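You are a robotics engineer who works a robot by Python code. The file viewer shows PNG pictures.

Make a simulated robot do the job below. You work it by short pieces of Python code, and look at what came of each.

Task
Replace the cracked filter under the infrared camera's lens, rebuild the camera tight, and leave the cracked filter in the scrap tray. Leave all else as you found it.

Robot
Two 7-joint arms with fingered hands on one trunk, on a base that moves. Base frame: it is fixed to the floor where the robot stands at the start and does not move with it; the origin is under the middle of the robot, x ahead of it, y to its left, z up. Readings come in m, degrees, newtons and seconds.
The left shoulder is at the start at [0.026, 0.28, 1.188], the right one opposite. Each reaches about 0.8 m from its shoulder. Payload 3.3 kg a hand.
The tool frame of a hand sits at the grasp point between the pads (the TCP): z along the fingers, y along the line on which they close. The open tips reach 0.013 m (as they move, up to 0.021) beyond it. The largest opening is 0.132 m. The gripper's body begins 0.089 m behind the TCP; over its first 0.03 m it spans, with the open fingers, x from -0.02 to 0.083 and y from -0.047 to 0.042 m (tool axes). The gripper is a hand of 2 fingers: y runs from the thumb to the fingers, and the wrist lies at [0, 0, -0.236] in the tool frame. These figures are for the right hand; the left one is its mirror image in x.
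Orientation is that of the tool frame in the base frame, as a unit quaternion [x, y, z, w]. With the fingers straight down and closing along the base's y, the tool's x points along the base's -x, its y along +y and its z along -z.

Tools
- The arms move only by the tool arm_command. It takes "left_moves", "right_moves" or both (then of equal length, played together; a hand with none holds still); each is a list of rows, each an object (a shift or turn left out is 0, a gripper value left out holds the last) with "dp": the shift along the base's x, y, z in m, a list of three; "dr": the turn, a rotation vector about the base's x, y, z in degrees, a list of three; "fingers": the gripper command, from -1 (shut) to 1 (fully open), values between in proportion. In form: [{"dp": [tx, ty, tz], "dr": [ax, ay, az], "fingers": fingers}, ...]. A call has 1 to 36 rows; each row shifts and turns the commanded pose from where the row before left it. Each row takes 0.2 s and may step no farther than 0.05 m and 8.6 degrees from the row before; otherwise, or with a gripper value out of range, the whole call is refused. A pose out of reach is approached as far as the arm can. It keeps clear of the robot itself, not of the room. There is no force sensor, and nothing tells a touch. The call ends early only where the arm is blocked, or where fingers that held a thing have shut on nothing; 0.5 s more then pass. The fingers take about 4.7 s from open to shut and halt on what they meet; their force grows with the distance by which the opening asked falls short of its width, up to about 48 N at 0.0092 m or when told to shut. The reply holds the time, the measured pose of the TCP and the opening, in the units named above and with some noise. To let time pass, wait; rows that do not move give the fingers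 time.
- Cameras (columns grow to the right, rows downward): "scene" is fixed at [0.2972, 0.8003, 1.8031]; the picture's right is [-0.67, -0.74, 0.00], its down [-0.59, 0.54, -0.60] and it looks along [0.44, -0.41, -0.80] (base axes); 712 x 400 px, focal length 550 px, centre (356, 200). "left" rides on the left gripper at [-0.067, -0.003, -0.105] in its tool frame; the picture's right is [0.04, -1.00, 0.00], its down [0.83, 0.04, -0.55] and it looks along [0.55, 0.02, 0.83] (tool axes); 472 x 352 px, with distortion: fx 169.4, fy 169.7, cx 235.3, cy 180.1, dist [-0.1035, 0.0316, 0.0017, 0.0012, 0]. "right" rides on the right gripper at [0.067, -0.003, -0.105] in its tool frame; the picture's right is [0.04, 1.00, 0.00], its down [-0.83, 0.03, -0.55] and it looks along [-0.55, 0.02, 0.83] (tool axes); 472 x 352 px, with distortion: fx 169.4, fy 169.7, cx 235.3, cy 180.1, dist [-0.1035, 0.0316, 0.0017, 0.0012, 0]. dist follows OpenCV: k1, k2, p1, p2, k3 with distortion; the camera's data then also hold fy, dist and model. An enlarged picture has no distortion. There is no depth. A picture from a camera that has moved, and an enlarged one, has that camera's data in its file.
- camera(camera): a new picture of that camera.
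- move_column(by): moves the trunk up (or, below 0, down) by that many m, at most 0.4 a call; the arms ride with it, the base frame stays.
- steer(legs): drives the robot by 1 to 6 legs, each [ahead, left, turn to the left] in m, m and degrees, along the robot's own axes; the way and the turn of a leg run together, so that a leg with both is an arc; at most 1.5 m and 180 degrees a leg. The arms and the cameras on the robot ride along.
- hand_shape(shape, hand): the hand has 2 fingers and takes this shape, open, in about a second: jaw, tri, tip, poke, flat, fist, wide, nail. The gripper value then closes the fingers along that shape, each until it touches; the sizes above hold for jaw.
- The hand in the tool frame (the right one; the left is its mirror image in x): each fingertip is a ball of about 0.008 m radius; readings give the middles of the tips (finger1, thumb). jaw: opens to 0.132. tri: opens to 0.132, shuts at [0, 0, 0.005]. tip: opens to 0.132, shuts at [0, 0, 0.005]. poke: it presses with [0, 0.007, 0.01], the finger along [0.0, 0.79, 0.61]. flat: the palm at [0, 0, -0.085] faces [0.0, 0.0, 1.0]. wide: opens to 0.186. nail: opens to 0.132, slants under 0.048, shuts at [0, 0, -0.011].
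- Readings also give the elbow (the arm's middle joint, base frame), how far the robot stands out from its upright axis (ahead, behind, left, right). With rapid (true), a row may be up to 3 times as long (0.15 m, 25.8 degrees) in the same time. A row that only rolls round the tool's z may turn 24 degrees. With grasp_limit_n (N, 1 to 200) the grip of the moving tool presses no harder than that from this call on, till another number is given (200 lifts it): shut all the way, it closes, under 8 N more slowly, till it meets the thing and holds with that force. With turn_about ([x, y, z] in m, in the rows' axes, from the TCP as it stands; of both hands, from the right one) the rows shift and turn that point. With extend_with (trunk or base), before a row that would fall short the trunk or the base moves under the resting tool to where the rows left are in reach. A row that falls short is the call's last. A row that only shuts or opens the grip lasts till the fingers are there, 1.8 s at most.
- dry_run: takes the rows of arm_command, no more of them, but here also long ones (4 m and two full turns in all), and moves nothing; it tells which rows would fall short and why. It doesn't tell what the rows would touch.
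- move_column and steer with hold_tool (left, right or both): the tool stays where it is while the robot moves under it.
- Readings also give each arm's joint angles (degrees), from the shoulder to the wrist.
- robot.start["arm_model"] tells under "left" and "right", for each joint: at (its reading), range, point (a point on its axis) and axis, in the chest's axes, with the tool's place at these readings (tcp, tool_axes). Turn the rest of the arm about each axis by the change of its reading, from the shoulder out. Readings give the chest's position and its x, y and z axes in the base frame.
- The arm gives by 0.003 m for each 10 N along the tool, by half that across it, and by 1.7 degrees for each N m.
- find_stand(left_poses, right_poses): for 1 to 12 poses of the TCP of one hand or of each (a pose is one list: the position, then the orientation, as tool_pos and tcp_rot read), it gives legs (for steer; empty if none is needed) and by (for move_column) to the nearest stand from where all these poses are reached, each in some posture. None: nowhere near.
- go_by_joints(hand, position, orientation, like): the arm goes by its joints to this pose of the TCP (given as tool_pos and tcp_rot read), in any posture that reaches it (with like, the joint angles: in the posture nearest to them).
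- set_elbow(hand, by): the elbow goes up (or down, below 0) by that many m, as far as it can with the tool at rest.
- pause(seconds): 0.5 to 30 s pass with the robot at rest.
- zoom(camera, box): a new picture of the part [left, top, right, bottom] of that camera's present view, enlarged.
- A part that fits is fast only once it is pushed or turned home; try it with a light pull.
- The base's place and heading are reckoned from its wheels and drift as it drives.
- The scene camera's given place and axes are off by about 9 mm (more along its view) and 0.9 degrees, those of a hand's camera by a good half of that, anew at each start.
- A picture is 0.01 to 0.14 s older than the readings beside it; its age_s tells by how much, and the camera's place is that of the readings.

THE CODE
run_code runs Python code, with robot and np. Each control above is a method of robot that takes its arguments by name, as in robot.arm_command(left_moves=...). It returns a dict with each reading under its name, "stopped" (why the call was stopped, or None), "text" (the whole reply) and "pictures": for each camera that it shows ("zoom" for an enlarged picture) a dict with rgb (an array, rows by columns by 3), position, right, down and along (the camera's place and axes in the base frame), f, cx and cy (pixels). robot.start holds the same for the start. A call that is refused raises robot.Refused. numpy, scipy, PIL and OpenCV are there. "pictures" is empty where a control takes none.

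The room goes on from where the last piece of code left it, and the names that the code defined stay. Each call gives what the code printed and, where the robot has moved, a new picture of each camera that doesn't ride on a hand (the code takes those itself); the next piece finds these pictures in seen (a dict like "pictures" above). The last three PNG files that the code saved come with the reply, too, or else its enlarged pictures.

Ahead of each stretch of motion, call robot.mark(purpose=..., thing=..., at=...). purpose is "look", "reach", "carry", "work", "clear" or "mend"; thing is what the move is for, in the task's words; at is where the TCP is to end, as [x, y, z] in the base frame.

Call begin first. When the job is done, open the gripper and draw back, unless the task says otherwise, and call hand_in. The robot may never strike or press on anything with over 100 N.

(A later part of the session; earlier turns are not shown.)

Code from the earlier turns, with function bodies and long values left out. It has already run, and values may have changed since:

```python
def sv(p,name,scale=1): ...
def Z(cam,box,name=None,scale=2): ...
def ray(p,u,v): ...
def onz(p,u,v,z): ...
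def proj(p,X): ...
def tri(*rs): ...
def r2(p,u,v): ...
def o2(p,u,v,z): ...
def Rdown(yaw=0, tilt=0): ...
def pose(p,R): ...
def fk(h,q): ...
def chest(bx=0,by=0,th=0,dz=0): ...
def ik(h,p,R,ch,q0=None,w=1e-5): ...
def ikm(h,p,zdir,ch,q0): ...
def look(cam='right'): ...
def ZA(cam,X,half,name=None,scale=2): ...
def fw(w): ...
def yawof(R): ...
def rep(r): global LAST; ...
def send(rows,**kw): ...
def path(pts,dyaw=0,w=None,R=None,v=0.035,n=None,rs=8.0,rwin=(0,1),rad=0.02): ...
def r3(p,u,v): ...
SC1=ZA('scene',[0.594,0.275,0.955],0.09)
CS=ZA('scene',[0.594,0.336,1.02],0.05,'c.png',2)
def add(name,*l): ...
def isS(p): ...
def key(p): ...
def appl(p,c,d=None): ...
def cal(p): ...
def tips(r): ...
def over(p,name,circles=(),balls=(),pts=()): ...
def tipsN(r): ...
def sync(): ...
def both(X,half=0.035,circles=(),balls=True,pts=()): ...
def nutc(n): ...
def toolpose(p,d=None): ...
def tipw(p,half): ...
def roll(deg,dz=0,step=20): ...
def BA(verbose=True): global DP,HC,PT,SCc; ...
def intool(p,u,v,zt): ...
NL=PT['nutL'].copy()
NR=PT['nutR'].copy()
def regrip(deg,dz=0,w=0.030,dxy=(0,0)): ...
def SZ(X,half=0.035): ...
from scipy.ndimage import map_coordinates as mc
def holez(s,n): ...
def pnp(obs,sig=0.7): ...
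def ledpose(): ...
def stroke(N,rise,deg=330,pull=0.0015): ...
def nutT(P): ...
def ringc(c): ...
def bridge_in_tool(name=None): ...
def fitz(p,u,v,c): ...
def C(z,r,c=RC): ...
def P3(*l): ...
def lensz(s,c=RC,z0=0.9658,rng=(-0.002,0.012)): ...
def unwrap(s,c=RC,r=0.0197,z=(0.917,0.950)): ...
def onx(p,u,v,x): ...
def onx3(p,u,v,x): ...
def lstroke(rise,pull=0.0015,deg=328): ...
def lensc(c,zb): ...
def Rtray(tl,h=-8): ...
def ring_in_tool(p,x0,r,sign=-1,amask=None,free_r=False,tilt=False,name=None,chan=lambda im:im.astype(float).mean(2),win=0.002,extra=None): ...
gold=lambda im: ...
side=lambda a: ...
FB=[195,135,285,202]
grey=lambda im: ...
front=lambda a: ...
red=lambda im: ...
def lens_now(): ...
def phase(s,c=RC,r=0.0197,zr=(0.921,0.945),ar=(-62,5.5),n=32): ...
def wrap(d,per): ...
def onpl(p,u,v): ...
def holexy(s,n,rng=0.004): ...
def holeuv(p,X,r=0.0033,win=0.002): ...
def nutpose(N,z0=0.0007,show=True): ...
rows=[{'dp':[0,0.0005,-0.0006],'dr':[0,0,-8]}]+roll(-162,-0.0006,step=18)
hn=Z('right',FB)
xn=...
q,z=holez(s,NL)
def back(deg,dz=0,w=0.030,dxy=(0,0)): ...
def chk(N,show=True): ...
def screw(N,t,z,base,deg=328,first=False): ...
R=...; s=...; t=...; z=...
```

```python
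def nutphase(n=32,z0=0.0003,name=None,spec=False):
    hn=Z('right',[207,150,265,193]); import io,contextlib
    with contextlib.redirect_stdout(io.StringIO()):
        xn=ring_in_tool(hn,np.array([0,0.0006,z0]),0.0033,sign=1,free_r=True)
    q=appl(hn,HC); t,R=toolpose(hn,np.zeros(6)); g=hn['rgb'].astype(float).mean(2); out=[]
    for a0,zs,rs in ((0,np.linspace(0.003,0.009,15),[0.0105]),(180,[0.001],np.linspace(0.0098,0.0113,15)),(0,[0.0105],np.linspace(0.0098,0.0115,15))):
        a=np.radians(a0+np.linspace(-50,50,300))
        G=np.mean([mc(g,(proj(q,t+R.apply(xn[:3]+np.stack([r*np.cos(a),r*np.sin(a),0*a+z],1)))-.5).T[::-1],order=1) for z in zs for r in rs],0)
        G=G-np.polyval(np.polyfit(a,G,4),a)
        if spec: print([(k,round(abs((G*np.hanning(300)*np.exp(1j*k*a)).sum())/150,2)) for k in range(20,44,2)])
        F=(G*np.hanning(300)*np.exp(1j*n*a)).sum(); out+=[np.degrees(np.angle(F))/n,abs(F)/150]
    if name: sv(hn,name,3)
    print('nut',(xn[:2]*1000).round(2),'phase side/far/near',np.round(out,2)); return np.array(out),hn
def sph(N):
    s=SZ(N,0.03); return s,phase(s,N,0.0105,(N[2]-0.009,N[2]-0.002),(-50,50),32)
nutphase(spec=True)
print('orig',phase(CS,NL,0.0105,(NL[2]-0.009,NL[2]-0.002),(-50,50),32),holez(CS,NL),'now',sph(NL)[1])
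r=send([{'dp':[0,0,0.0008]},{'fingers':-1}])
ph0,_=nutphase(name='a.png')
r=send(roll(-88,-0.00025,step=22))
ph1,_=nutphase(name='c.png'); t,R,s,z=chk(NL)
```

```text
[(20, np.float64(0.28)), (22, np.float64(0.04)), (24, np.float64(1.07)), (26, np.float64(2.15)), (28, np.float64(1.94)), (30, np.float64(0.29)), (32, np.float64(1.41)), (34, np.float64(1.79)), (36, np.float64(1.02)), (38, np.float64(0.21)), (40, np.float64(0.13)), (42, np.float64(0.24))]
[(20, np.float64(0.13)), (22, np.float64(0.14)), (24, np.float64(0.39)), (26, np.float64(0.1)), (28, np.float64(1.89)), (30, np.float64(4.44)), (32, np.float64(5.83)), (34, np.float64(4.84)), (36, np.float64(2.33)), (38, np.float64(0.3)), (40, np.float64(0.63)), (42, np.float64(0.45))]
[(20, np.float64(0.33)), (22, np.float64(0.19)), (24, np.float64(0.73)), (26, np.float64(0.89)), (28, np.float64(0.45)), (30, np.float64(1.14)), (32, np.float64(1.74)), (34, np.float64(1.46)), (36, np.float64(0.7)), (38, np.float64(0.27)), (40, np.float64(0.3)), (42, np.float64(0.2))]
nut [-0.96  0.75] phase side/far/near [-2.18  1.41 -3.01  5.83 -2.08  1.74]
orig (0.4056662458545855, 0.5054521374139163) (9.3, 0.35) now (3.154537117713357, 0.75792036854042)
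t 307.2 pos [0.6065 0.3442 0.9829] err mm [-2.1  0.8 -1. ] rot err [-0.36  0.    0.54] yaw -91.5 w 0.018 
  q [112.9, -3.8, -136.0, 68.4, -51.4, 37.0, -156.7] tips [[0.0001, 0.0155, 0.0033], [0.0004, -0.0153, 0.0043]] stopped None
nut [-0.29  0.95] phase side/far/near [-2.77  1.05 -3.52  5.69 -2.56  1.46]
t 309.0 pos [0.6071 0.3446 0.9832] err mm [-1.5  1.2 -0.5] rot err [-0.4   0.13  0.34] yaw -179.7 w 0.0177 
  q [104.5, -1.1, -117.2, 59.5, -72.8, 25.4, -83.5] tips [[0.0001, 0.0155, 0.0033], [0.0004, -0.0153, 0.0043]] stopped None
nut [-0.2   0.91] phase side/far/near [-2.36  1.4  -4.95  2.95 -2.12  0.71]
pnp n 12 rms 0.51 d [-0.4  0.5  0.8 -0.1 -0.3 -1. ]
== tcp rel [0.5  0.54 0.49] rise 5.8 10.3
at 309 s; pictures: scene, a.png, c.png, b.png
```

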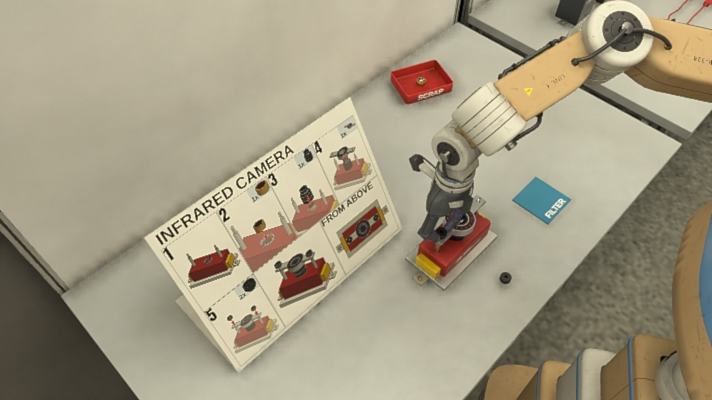

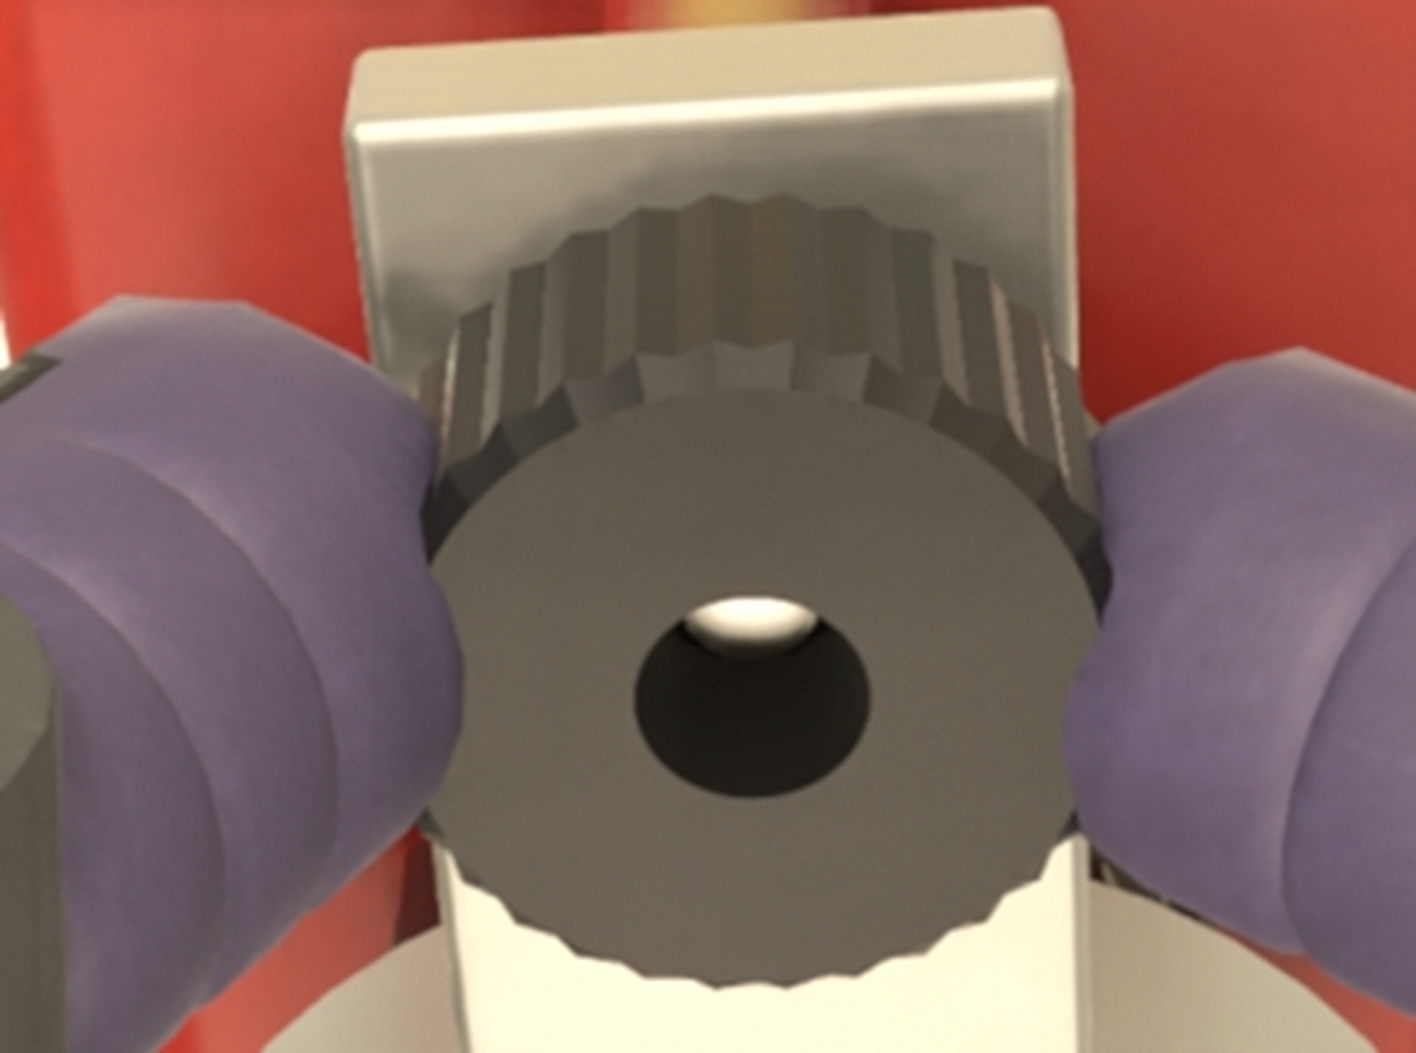

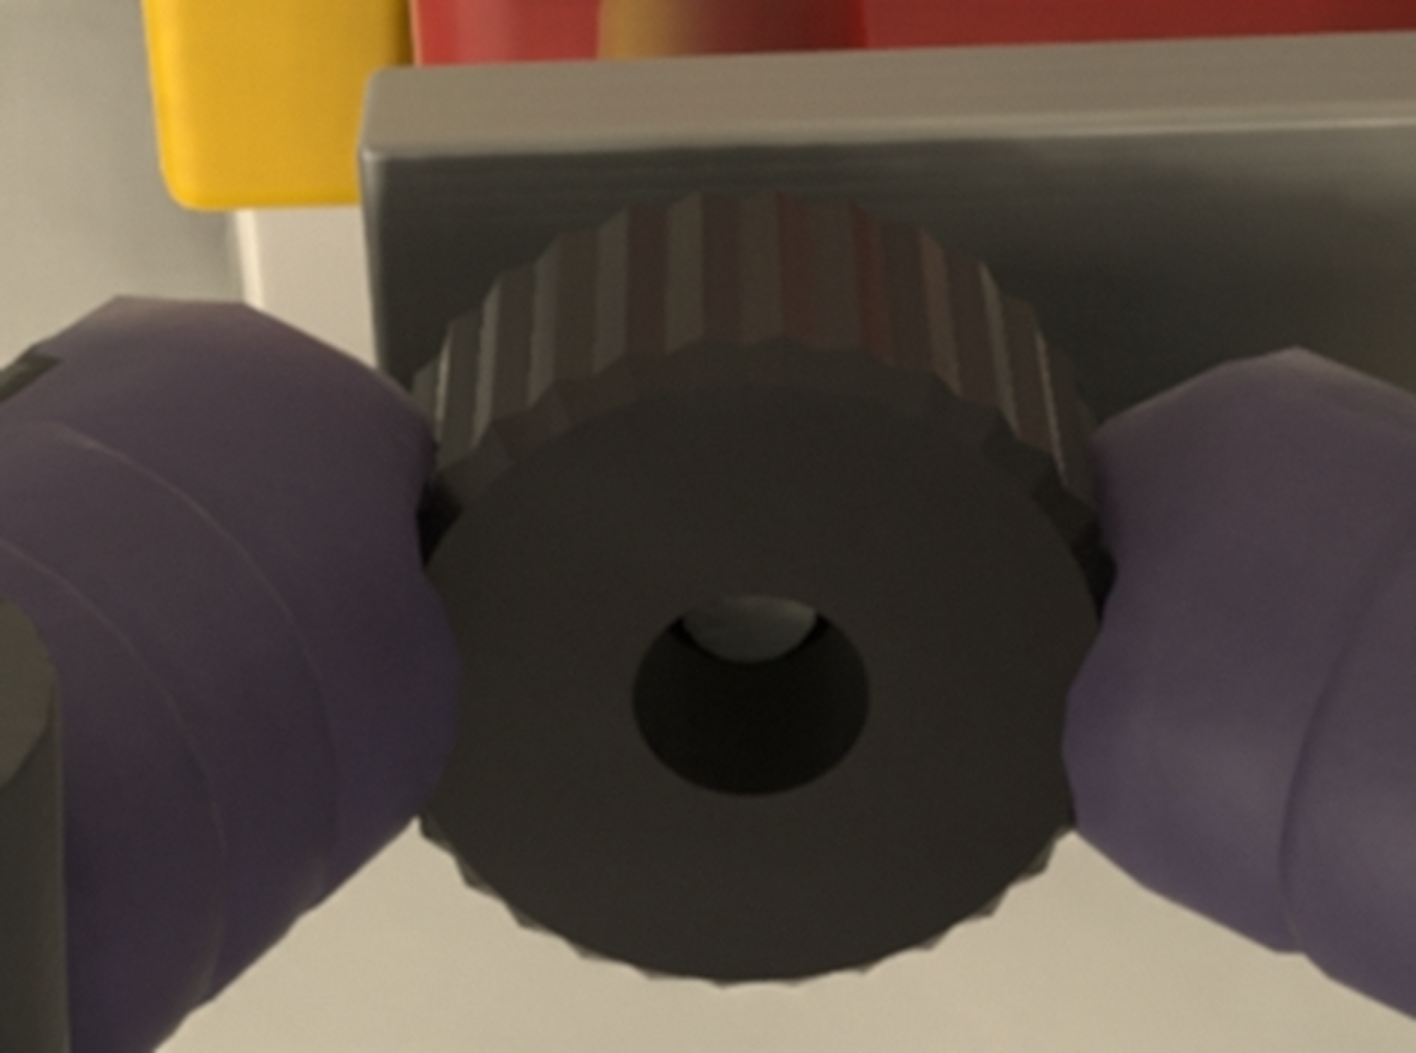

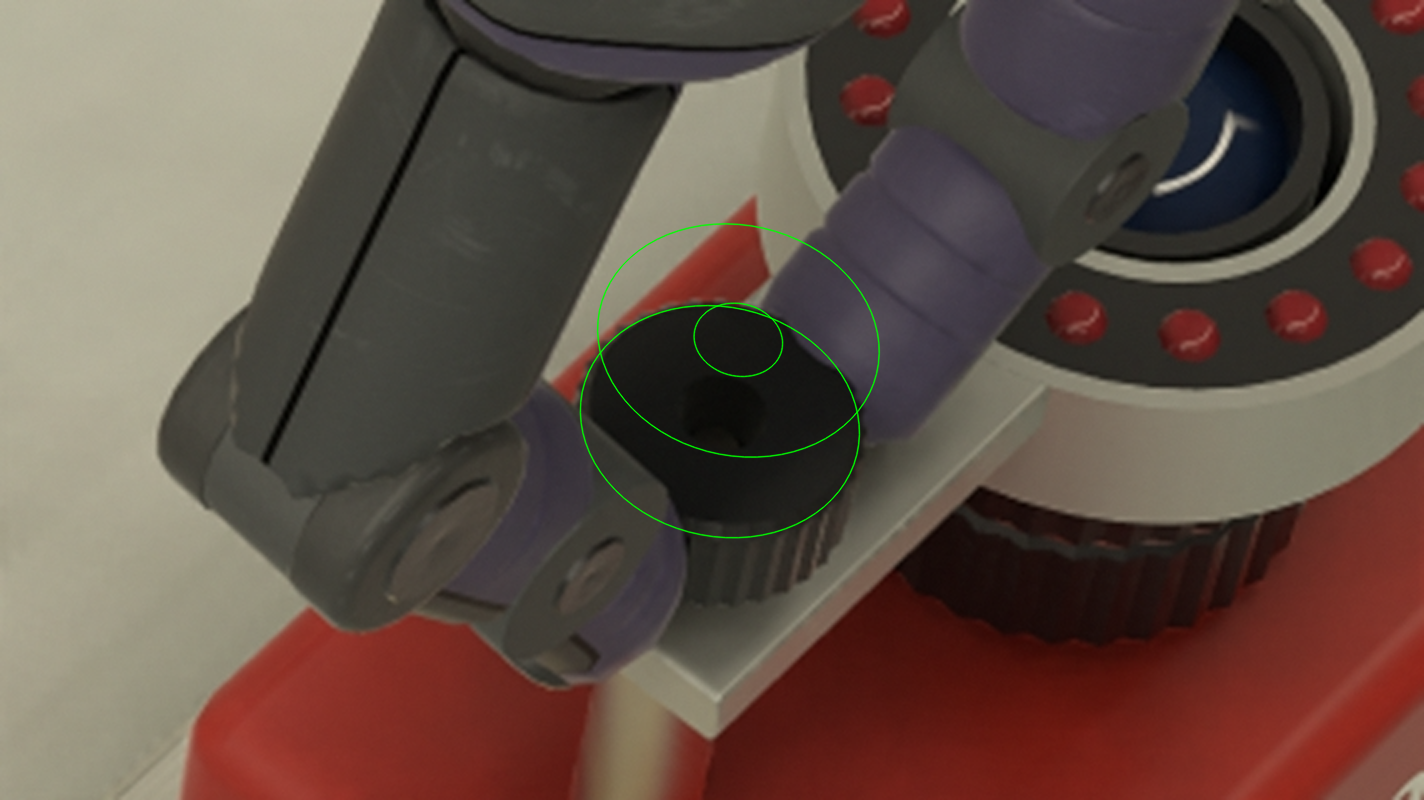

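```python
def tighten(ph,steps,stop_after=2):
    n=0; tot=0
    for st in steps:
        r=send([{'dp':[0,0,-st/360000],'dr':[0,0,-st]}]); p,_=nutphase(name='a.png')
        slip=(ph[2]-p[2]+1.6)%11.25-1.6; ph=p; tot+=st-slip
        print('   step',st,'slip %.2f'%slip,'nut turned %.1f'%tot)
        n=n+1 if slip>0.8*st else 0
        if n>=stop_after or r['stopped']: break
    return ph
ph1=tighten(ph1,[16,8,8,8,8,8,8,8,8])
t,R,s,z=chk(NL)
```

```text
t 309.6 pos [0.6072 0.3445 0.9831] err mm [-1.4  1.1 -0.5] rot err [-0.21  0.18  0.37] yaw 164.4 w 0.0176 
  q [104.2, -1.0, -116.3, 59.1, -73.8, 24.8, -68.1] tips [[0.0001, 0.0155, 0.0033], [0.0004, -0.0153, 0.0043]] stopped None
nut [-0.23  0.73] phase side/far/near [-2.67  1.32 -4.92  3.09 -3.09  0.6 ]
   step 16 slip -0.02 nut turned 16.0
t 310.1 pos [0.6073 0.3445 0.9832] err mm [-1.3  1.1 -0.4] rot err [-0.28  0.22  0.35] yaw 156.3 w 0.0179 
  q [104.5, -1.2, -117.3, 59.3, -72.9, 25.5, -59.6] tips [[0.0001, 0.0155, 0.0033], [0.0004, -0.0153, 0.0043]] stopped None
nut [-0.2   0.73] phase side/far/near [-2.47  1.42 -5.03  2.84 -3.54  0.68]
   step 8 slip 0.11 nut turned 23.9
t 310.6 pos [0.6073 0.3442 0.9832] err mm [-1.3  0.8 -0.4] rot err [-0.27  0.13  0.56] yaw 148.6 w 0.0175 
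  q [104.9, -1.1, -117.8, 60.0, -72.4, 25.9, -51.1] tips [[0.0005, 0.0148, 0.0034], [0.0004, -0.0153, 0.0043]] stopped None
nut [-0.23  0.39] phase side/far/near [-2.33  1.71 -4.94  2.61 -3.59  1.13]
   step 8 slip -0.09 nut turned 32.0
t 311.1 pos [0.6075 0.3443 0.9831] err mm [-1.1  0.9 -0.5] rot err [-0.23  0.14  0.12] yaw 140.1 w 0.0175 
  q [104.1, -1.2, -116.2, 58.7, -74.1, 24.8, -44.2] tips [[0.0005, 0.0148, 0.0034], [0.0004, -0.0153, 0.0043]] stopped None
nut [-0.35  0.52] phase side/far/near [-2.42  1.6  -4.92  2.47 -3.52  1.14]
   step 8 slip -0.02 nut turned 40.0
t 311.6 pos [0.6075 0.3441 0.9831] err mm [-1.1  0.7 -0.4] rot err [-0.09  0.1   0.1 ] yaw 132.1 w 0.0175 
  q [104.4, -1.0, -116.5, 59.3, -73.8, 24.9, -35.7] tips [[0.0005, 0.0148, 0.0034], [0.0004, -0.0153, 0.0043]] stopped None
nut [-0.43  0.4 ] phase side/far/near [-2.45  1.56 -4.68  2.32 -3.29  1.27]
   step 8 slip -0.25 nut turned 48.3
t 312.1 pos [0.6073 0.3441 0.9832] err mm [-1.3  0.7 -0.3] rot err [-0.11 -0.01  0.56] yaw 124.6 w 0.0173 
  q [104.9, -1.3, -117.7, 59.8, -72.6, 25.7, -27.2] tips [[0.0005, 0.0148, 0.0034], [0.0002, -0.0158, 0.004]] stopped None
nut [-0.28  0.25] phase side/far/near [-2.77  1.39 -4.93  2.51 -3.48  1.26]
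   step 8 slip 0.26 nut turned 56.0
t 312.6 pos [0.6076 0.3441 0.983 ] err mm [-1.   0.7 -0.5] rot err [0.03 0.18 0.4 ] yaw 116.4 w 0.0173 
  q [105.4, -1.3, -119.1, 60.3, -71.2, 26.9, -18.2] tips [[0.0005, 0.0148, 0.0034], [-0.0004, -0.0142, 0.0049]] stopped None
nut [-0.41  0.42] phase side/far/near [-2.92  1.42 -4.93  2.51 -3.5   1.21]
   step 8 slip -0.01 nut turned 64.0
t 313.2 pos [0.6071 0.3429 0.9817] err mm [-1.5 -0.5 -1.8] rot err [-0.03  0.22  0.23] yaw 108.2 w 0.0173 
  q [104.6, -1.2, -117.4, 59.2, -73.0, 25.7, -11.5] tips [[0.0005, 0.0148, 0.0034], [-0.0004, -0.0142, 0.0049]] stopped None
nut [-0.42  0.49] phase side/far/near [-3.    1.26 -4.91  2.4  -4.    1.18]
   step 8 slip -0.01 nut turned 72.0
t 313.7 pos [0.6071 0.3428 0.9819] err mm [-1.5 -0.6 -1.5] rot err [-0.23  0.1   0.14] yaw 100.1 w 0.0172 
  q [105.0, -1.5, -118.7, 59.6, -71.9, 26.6, -2.8] tips [[0.0005, 0.0148, 0.0034], [-0.0004, -0.0142, 0.0049]] stopped None
nut [-0.37  0.54] phase side/far/near [-3.57  1.27 -5.09  2.44 -4.22  1.48]
   step 8 slip 0.17 nut turned 79.9
pnp n 12 rms 0.24 d [ 0.  -0.6  1.1 -0.4  0.2 -1.5]
== tcp rel [ 1.13 -0.64  0.29] rise 10.2 0.3
at 314 s; pictures: scene, a.png, b.png
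```

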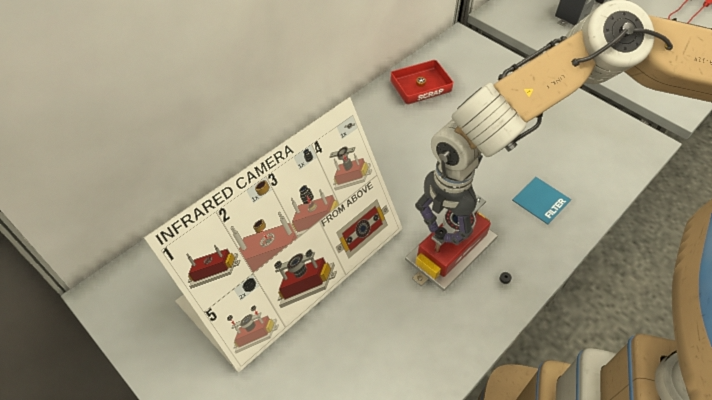

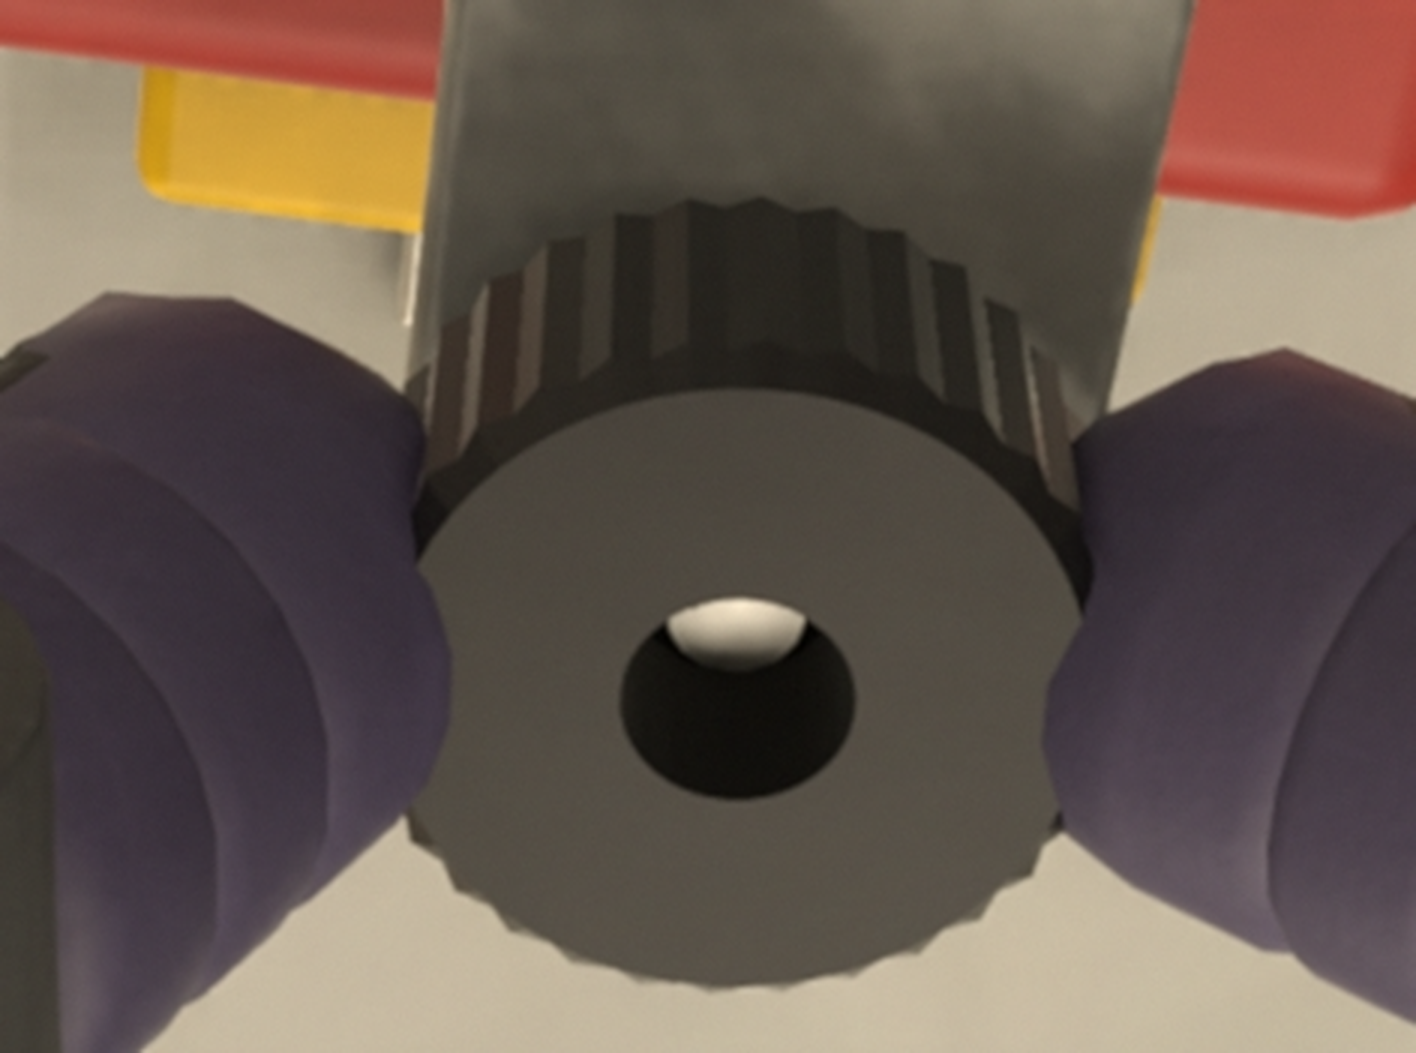

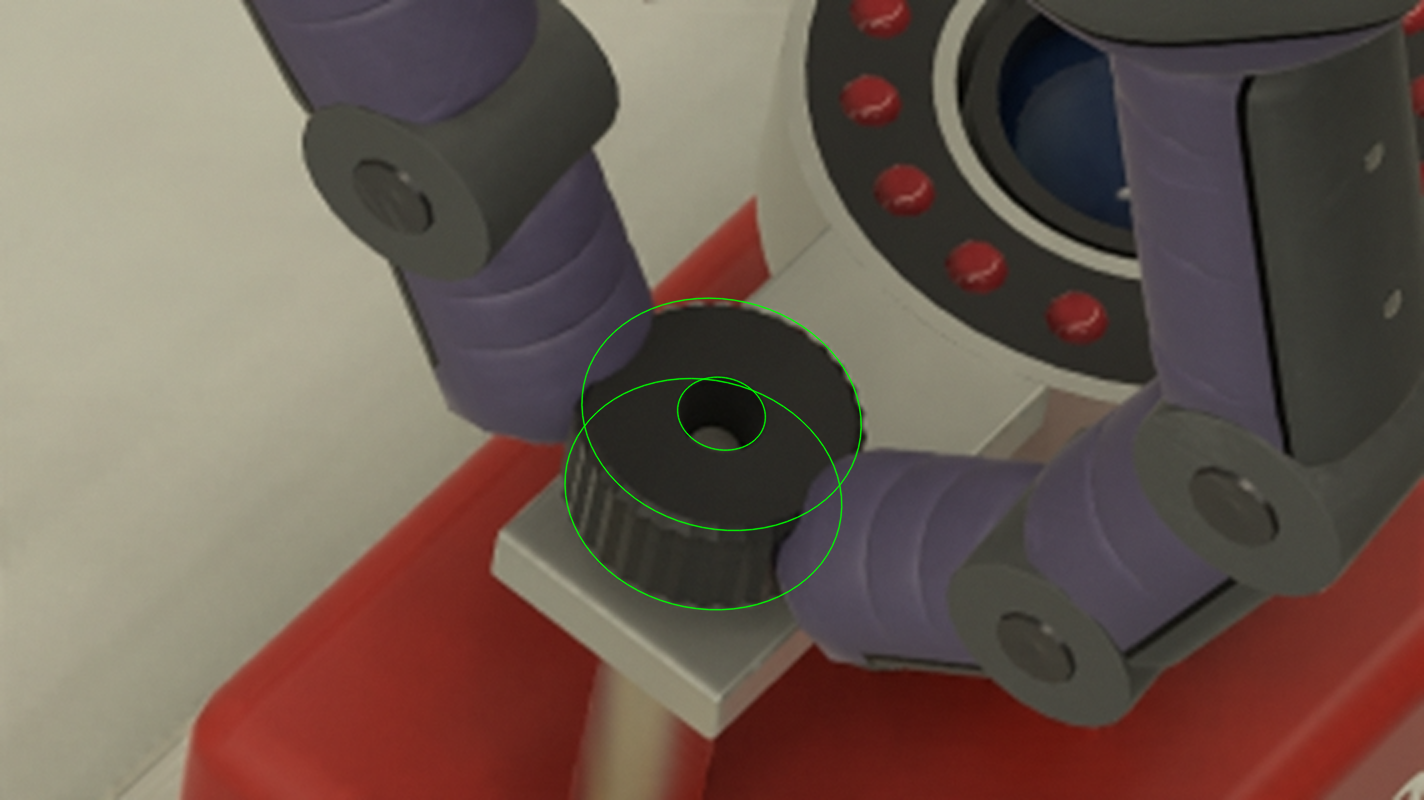

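```python
ph1=tighten(ph1,[8]*6,stop_after=1)
t,R,s,z=chk(NL)
```

```text
t 314.2 pos [0.6071 0.3428 0.982 ] err mm [-1.5 -0.6 -1.4] rot err [-0.21  0.09  0.59] yaw 92.6 w 0.0172 
  q [104.3, -1.7, -117.2, 58.3, -73.7, 25.7, 3.5] tips [[0.0005, 0.0148, 0.0034], [-0.0004, -0.0142, 0.0049]] stopped None
nut [-0.23  0.47] phase side/far/near [-4.54  1.25 -4.9   2.61 -4.43  1.51]
   step 8 slip -0.19 nut turned 8.2
t 314.8 pos [0.6072 0.3427 0.9819] err mm [-1.4 -0.7 -1.5] rot err [ 0.05 -0.01  0.16] yaw 84.2 w 0.0172 
  q [104.6, -1.3, -117.7, 59.3, -72.8, 25.9, 12.6] tips [[0.0005, 0.0148, 0.0034], [-0.0004, -0.0142, 0.0049]] stopped None
nut [-0.28  0.53] phase side/far/near [-5.03  1.5  -4.94  2.24 -4.42  1.67]
   step 8 slip 0.04 nut turned 16.1
t 315.5 pos [0.6071 0.3426 0.9819] err mm [-1.5 -0.8 -1.5] rot err [-0.2  -0.09  0.51] yaw 76.5 w 0.0172 
  q [105.1, -1.5, -118.5, 59.6, -72.2, 26.6, 20.9] tips [[0.0005, 0.0148, 0.0034], [-0.0004, -0.0142, 0.0049]] stopped None
nut [-0.32  0.49] phase side/far/near [-5.5   1.71 -5.02  2.29 -4.54  1.69]
   step 8 slip 0.07 nut turned 24.1
t 316.0 pos [0.6072 0.3425 0.982 ] err mm [-1.4 -0.9 -1.4] rot err [-0.17  0.05  0.3 ] yaw 68.3 w 0.0174 
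  q [104.2, -1.3, -116.7, 58.4, -74.0, 25.5, 27.6] tips [[0.0002, 0.0167, 0.004], [-0.0004, -0.0142, 0.0049]] stopped None
nut [-0.3   0.61] phase side/far/near [ 4.94  1.91 -5.39  1.85 -5.16  1.66]
   step 8 slip 0.37 nut turned 31.7
t 316.6 pos [0.6072 0.3425 0.982 ] err mm [-1.4 -0.9 -1.3] rot err [-0.17  0.04  0.67] yaw 60.7 w 0.0174 
  q [104.3, -1.4, -117.0, 58.3, -73.9, 25.8, 35.2] tips [[0.0002, 0.0167, 0.004], [-0.0004, -0.0142, 0.0049]] stopped None
nut [-0.32  0.64] phase side/far/near [ 4.43  2.48 -5.49  2.1  -5.59  1.87]
   step 8 slip 0.10 nut turned 39.6
t 317.2 pos [0.6071 0.3425 0.9819] err mm [-1.5 -0.9 -1.4] rot err [-0.07 -0.19  0.21] yaw 52.2 w 0.0174 
  q [104.9, -1.5, -118.2, 59.3, -72.6, 26.4, 44.7] tips [[0.0002, 0.0167, 0.004], [-0.0004, -0.0142, 0.0049]] stopped None
nut [-0.28  0.56] phase side/far/near [3.98 2.56 5.16 2.2  5.3  1.86]
   step 8 slip 0.60 nut turned 47.0
pnp n 14 rms 0.17 d [ 0.6 -0.4  0.  -0.3 -0.3 -0.7]
== tcp rel [ 0.84 -1.02  0.47] rise 11.1 0.15
at 317 s; pictures: scene, a.png, b.png
```

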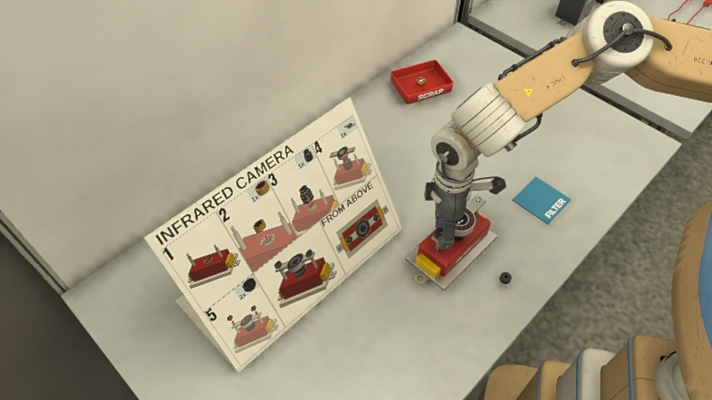

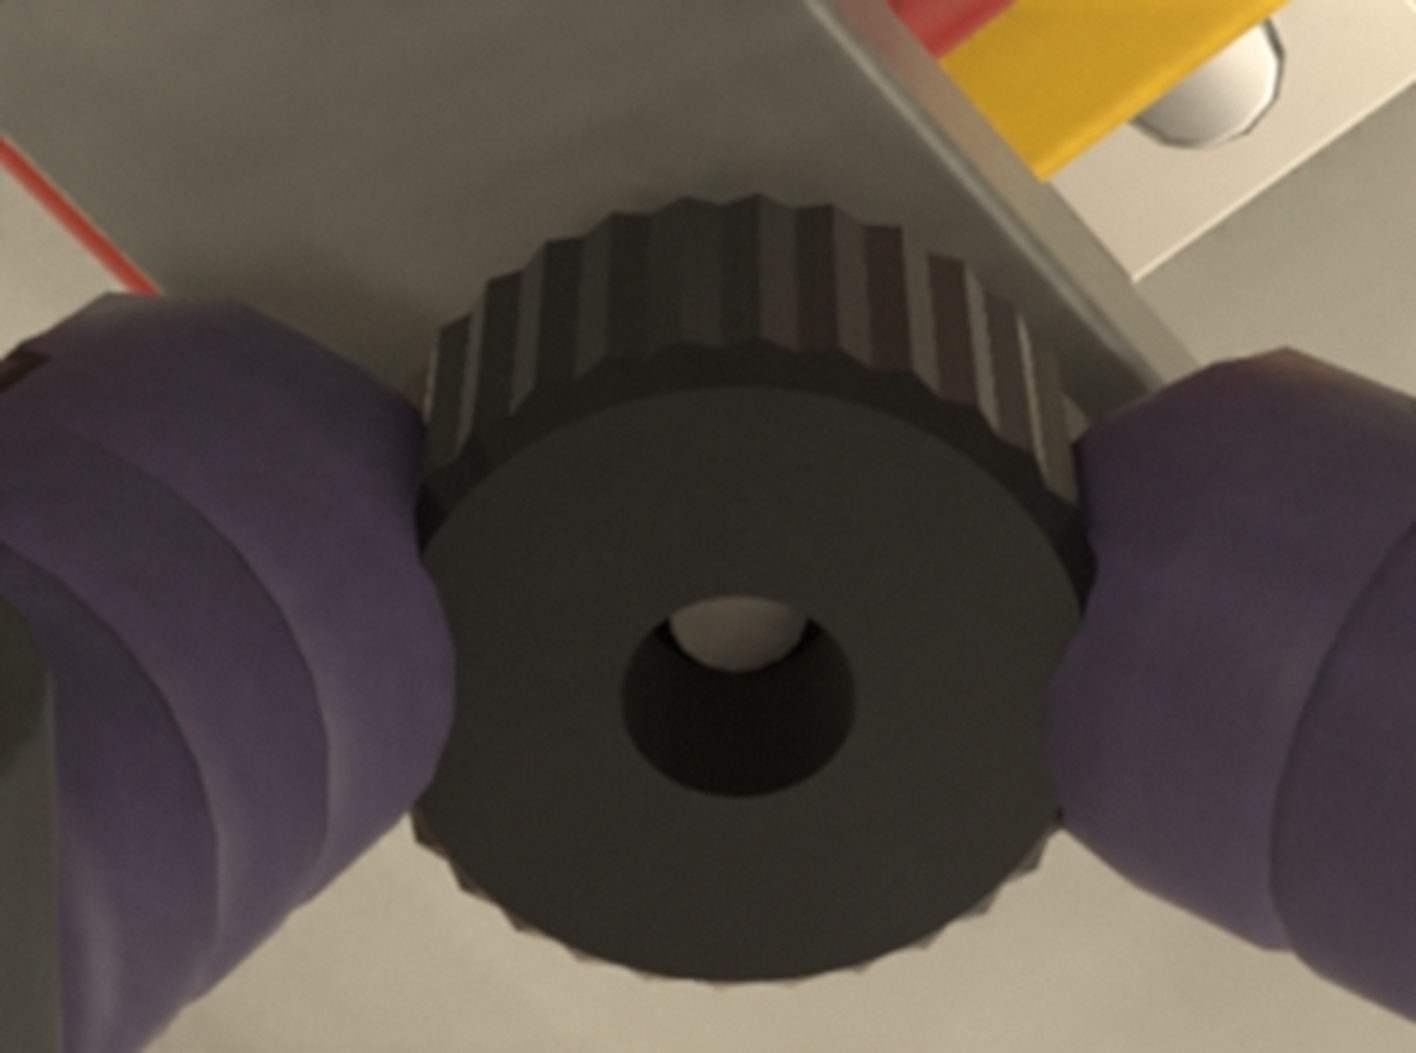

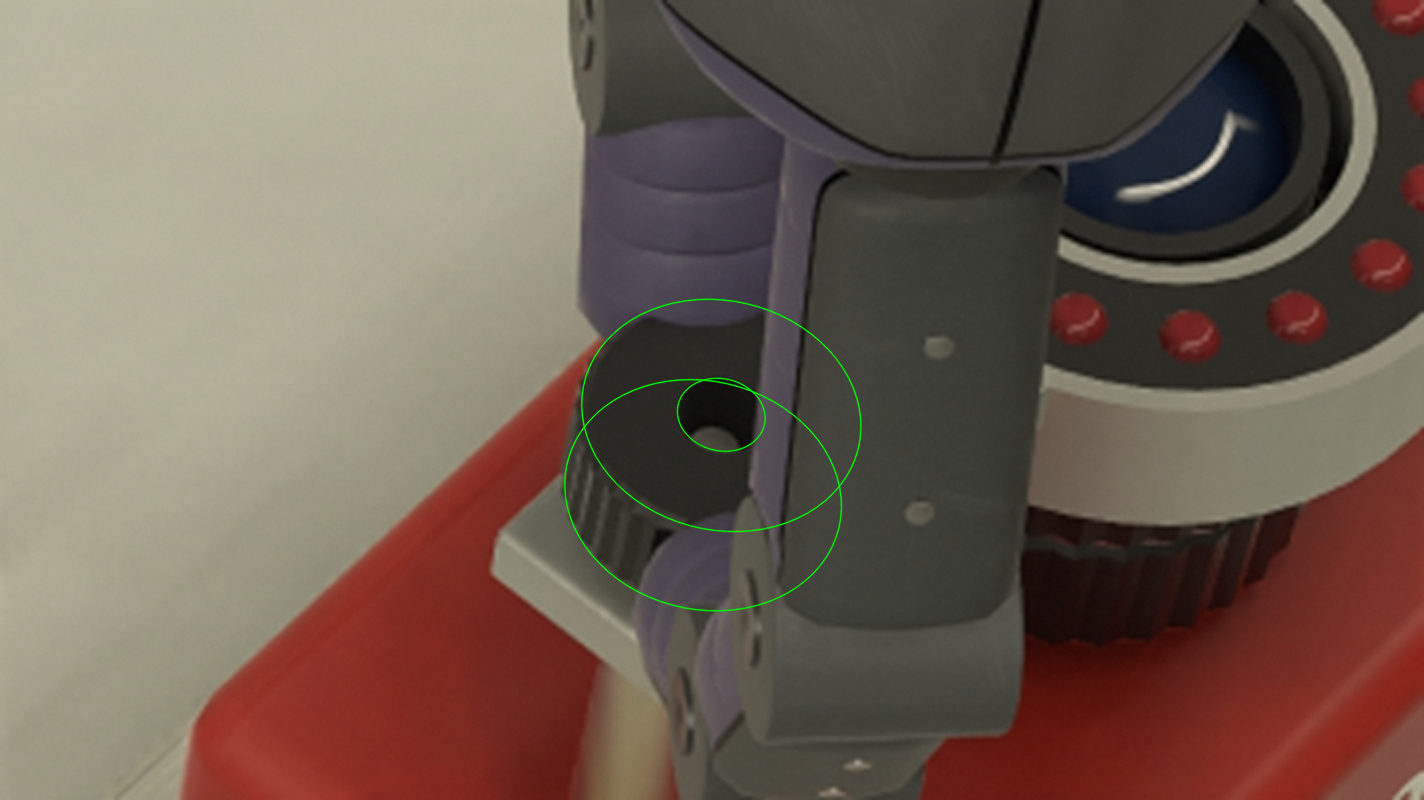

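```python
print('SC1',holez(SC1,NL),holez(SC1,NR),'CS',holez(CS,NL))
ph1=tighten(ph1,[8]*3,stop_after=1)
t,R,s,z=chk(NL)
over(CS,'c.png',nutc(NL+[0,0,0.00015])+[(NL+[0,0,0.00015],0.0033)])
```

```text
SC1 (8.4, 0.1) (9.9, 0.25) CS (9.3, 0.35)
t 317.7 pos [0.6072 0.3424 0.9819] err mm [-1.4 -1.  -1.4] rot err [-0.03 -0.06  0.41] yaw 44.4 w 0.0174 
  q [104.1, -1.2, -116.3, 58.3, -74.3, 25.2, 51.2] tips [[-0.0001, 0.0162, 0.0047], [-0.0004, -0.0142, 0.0049]] stopped None
nut [-0.27  0.73] phase side/far/near [3.21 2.64 4.89 2.56 4.47 1.68]
   step 8 slip 0.27 nut turned 7.7
t 318.2 pos [0.6074 0.3424 0.9817] err mm [-1.2 -1.  -1.6] rot err [-0.12  0.14  0.47] yaw 36.5 w 0.0174 
  q [104.3, -1.5, -117.3, 57.9, -73.7, 26.3, 59.1] tips [[-0.0001, 0.0162, 0.0047], [-0.0004, -0.0142, 0.0049]] stopped None
nut [-0.13  0.75] phase side/far/near [2.53 2.49 4.21 2.72 3.82 1.88]
   step 8 slip 0.68 nut turned 15.0
t 318.7 pos [0.6072 0.3431 0.9837] err mm [-1.4 -0.3  0.5] rot err [-0.04 -0.21  0.6 ] yaw 28.6 w 0.0174 
  q [104.8, -1.2, -117.9, 59.3, -72.6, 26.3, 68.3] tips [[-0.0001, 0.0162, 0.0047], [-0.0004, -0.0142, 0.0049]] stopped None
nut [-0.16  0.78] phase side/far/near [1.58 2.27 3.43 2.23 2.83 1.57]
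   step 8 slip 0.78 nut turned 22.3
pnp n 16 rms 0.27 d [ 1.5 -1.   0.2 -1.  -0.1  1.1]
== tcp rel [ 0.83 -1.17  0.45] rise 0.5 -3.0
at 319 s; pictures: scene, a.png, b.png, c.png
```

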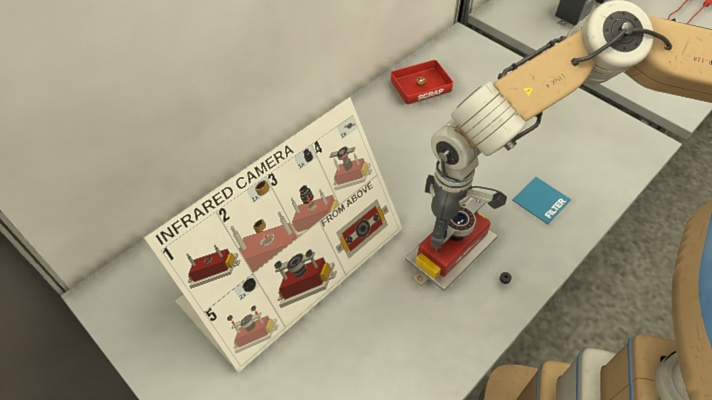

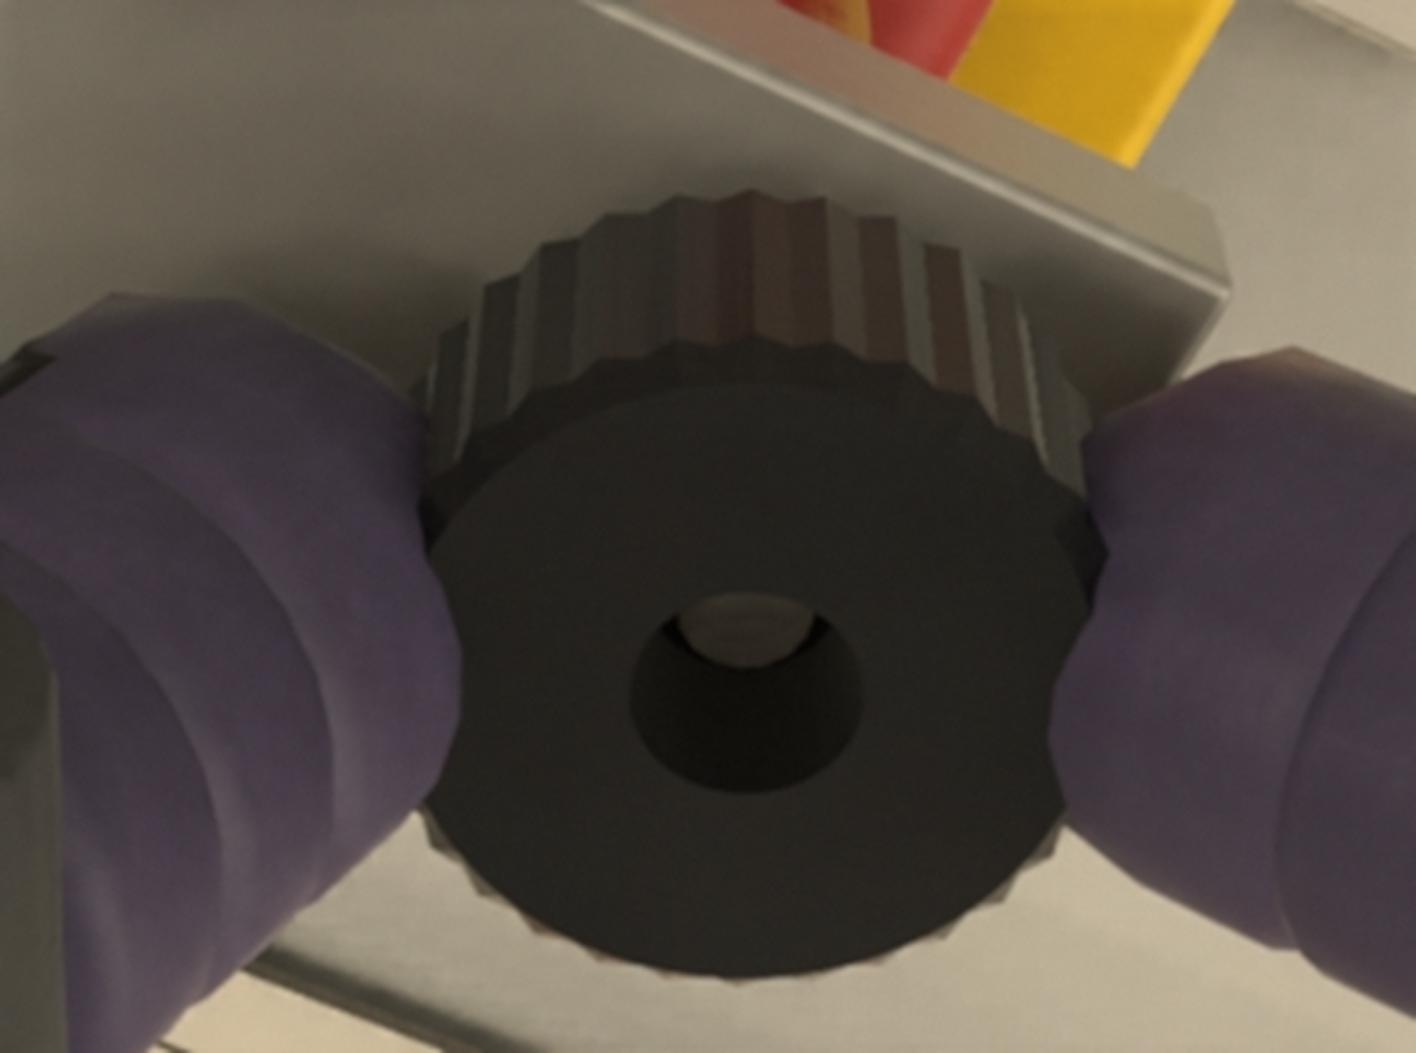

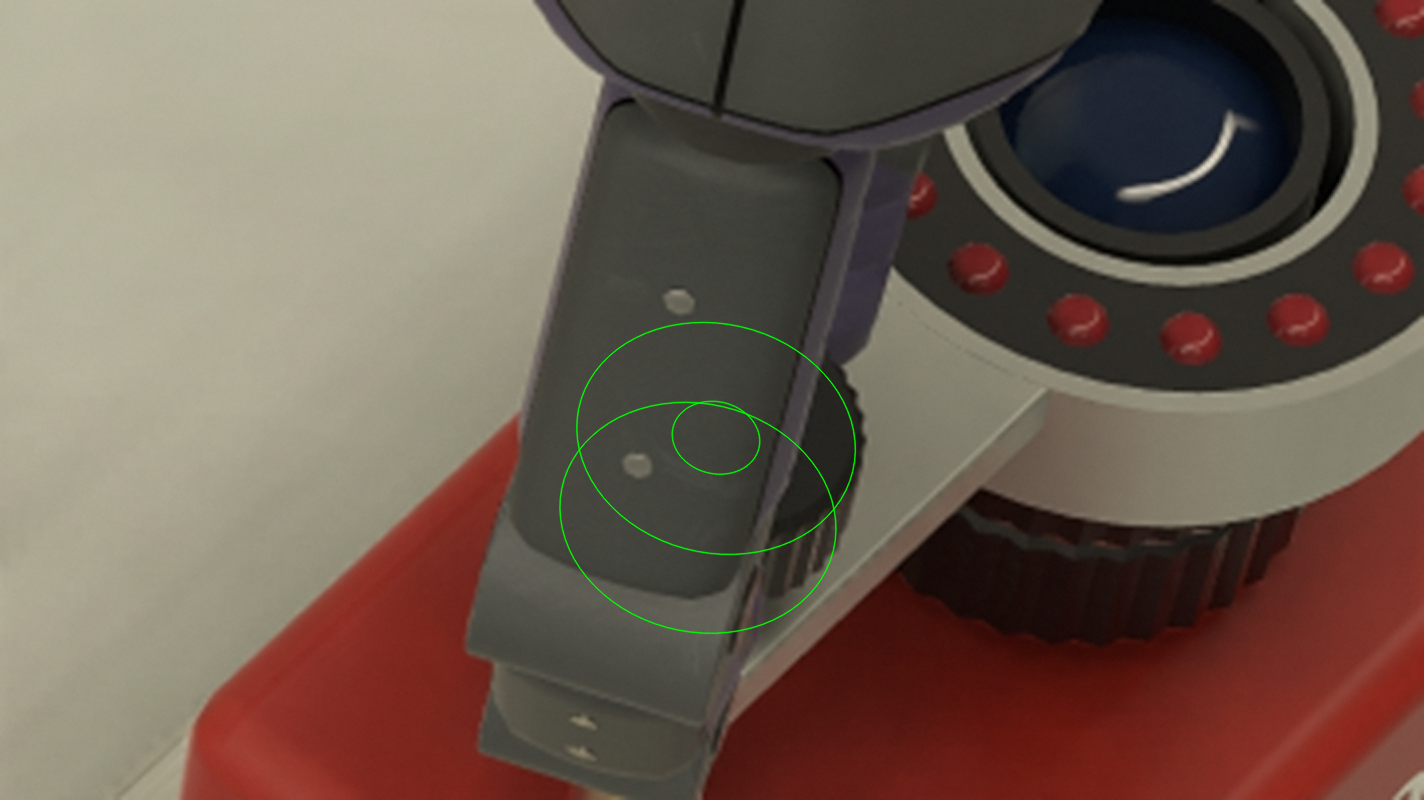

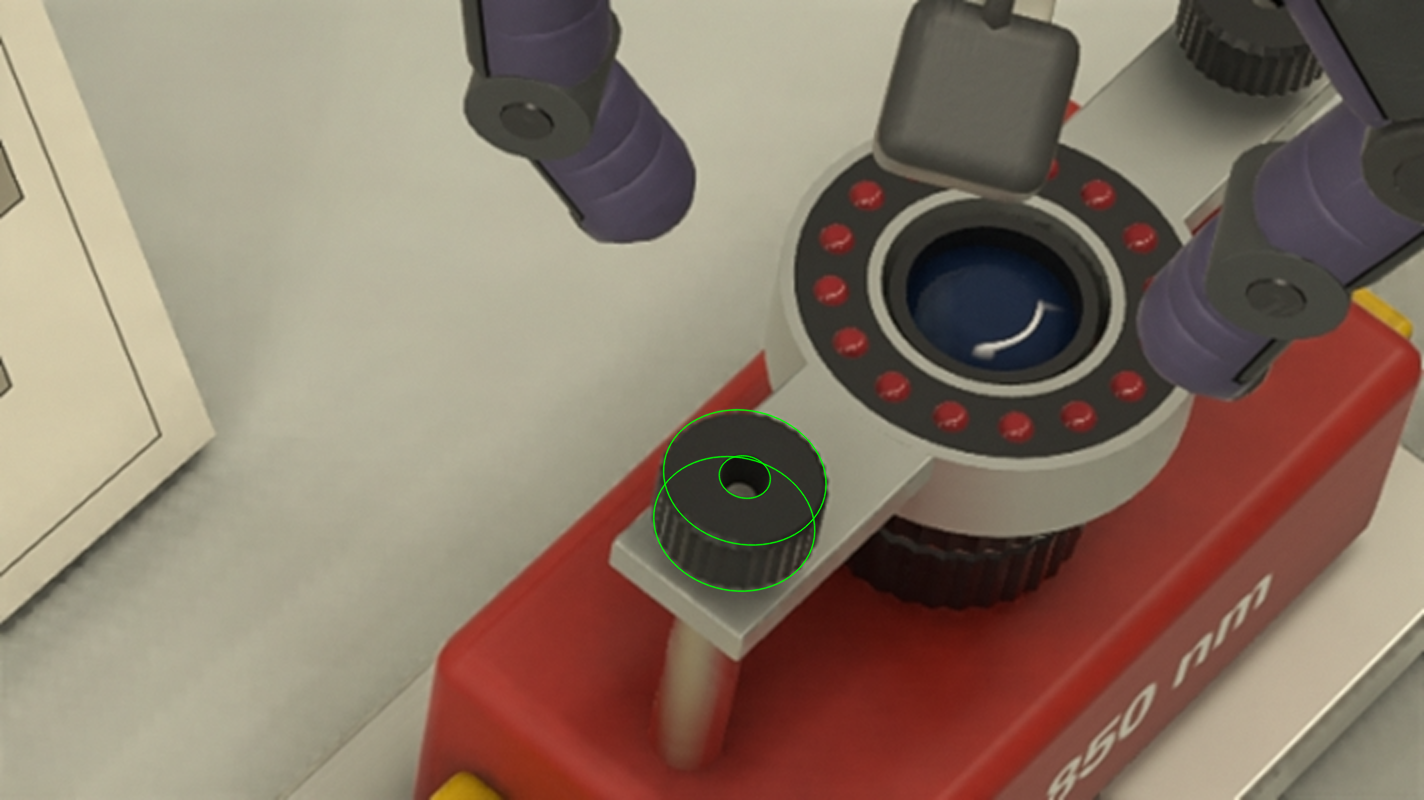

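```python
ph1=tighten(ph1,[8]*5,stop_after=1)
t,R,s,z=chk(NL)
```

```text
t 319.2 pos [0.607  0.3431 0.9837] err mm [-1.6 -0.3  0.5] rot err [-0.11 -0.    0.73] yaw 20.7 w 0.0174 
  q [105.3, -1.6, -119.2, 59.4, -71.7, 27.6, 76.8] tips [[-0.0001, 0.0162, 0.0047], [-0.0004, -0.0142, 0.0049]] stopped None
nut [-0.22  0.69] phase side/far/near [0.51 2.32 2.16 1.87 1.97 1.59]
   step 8 slip 1.27 nut turned 6.7
t 319.7 pos [0.6069 0.3431 0.9838] err mm [-1.7 -0.3  0.6] rot err [ 0.14 -0.44  0.86] yaw 12.9 w 0.0174 
  q [104.6, -0.9, -116.8, 59.7, -73.4, 25.2, 83.9] tips [[-0.0001, 0.0162, 0.0047], [-0.0004, -0.0142, 0.0049]] stopped None
nut [-0.19  0.66] phase side/far/near [-0.8   2.46  0.48  1.3   0.65  1.85]
   step 8 slip 1.68 nut turned 13.1
t 320.2 pos [0.606  0.3429 0.9831] err mm [-2.6 -0.5 -0.1] rot err [ 0.08 -0.35  0.7 ] yaw 4.7 w 0.0174 
  q [105.6, -1.1, -119.0, 60.9, -71.1, 26.9, 93.5] tips [[-0.0001, 0.0162, 0.0047], [-0.0004, -0.0142, 0.0049]] stopped None
nut [-0.74  0.72] phase side/far/near [-2.74  2.42  4.2   2.82 -1.26  1.92]
   step 8 slip 7.53 nut turned 13.5
pnp n 12 rms 0.4 d [ 1.2 -0.9 -0.  -0.4  0.2  1.8]
== tcp rel [ 0.05 -1.13  0.25] rise 7.2 9.8
at 320 s; pictures: scene, a.png, b.png
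```

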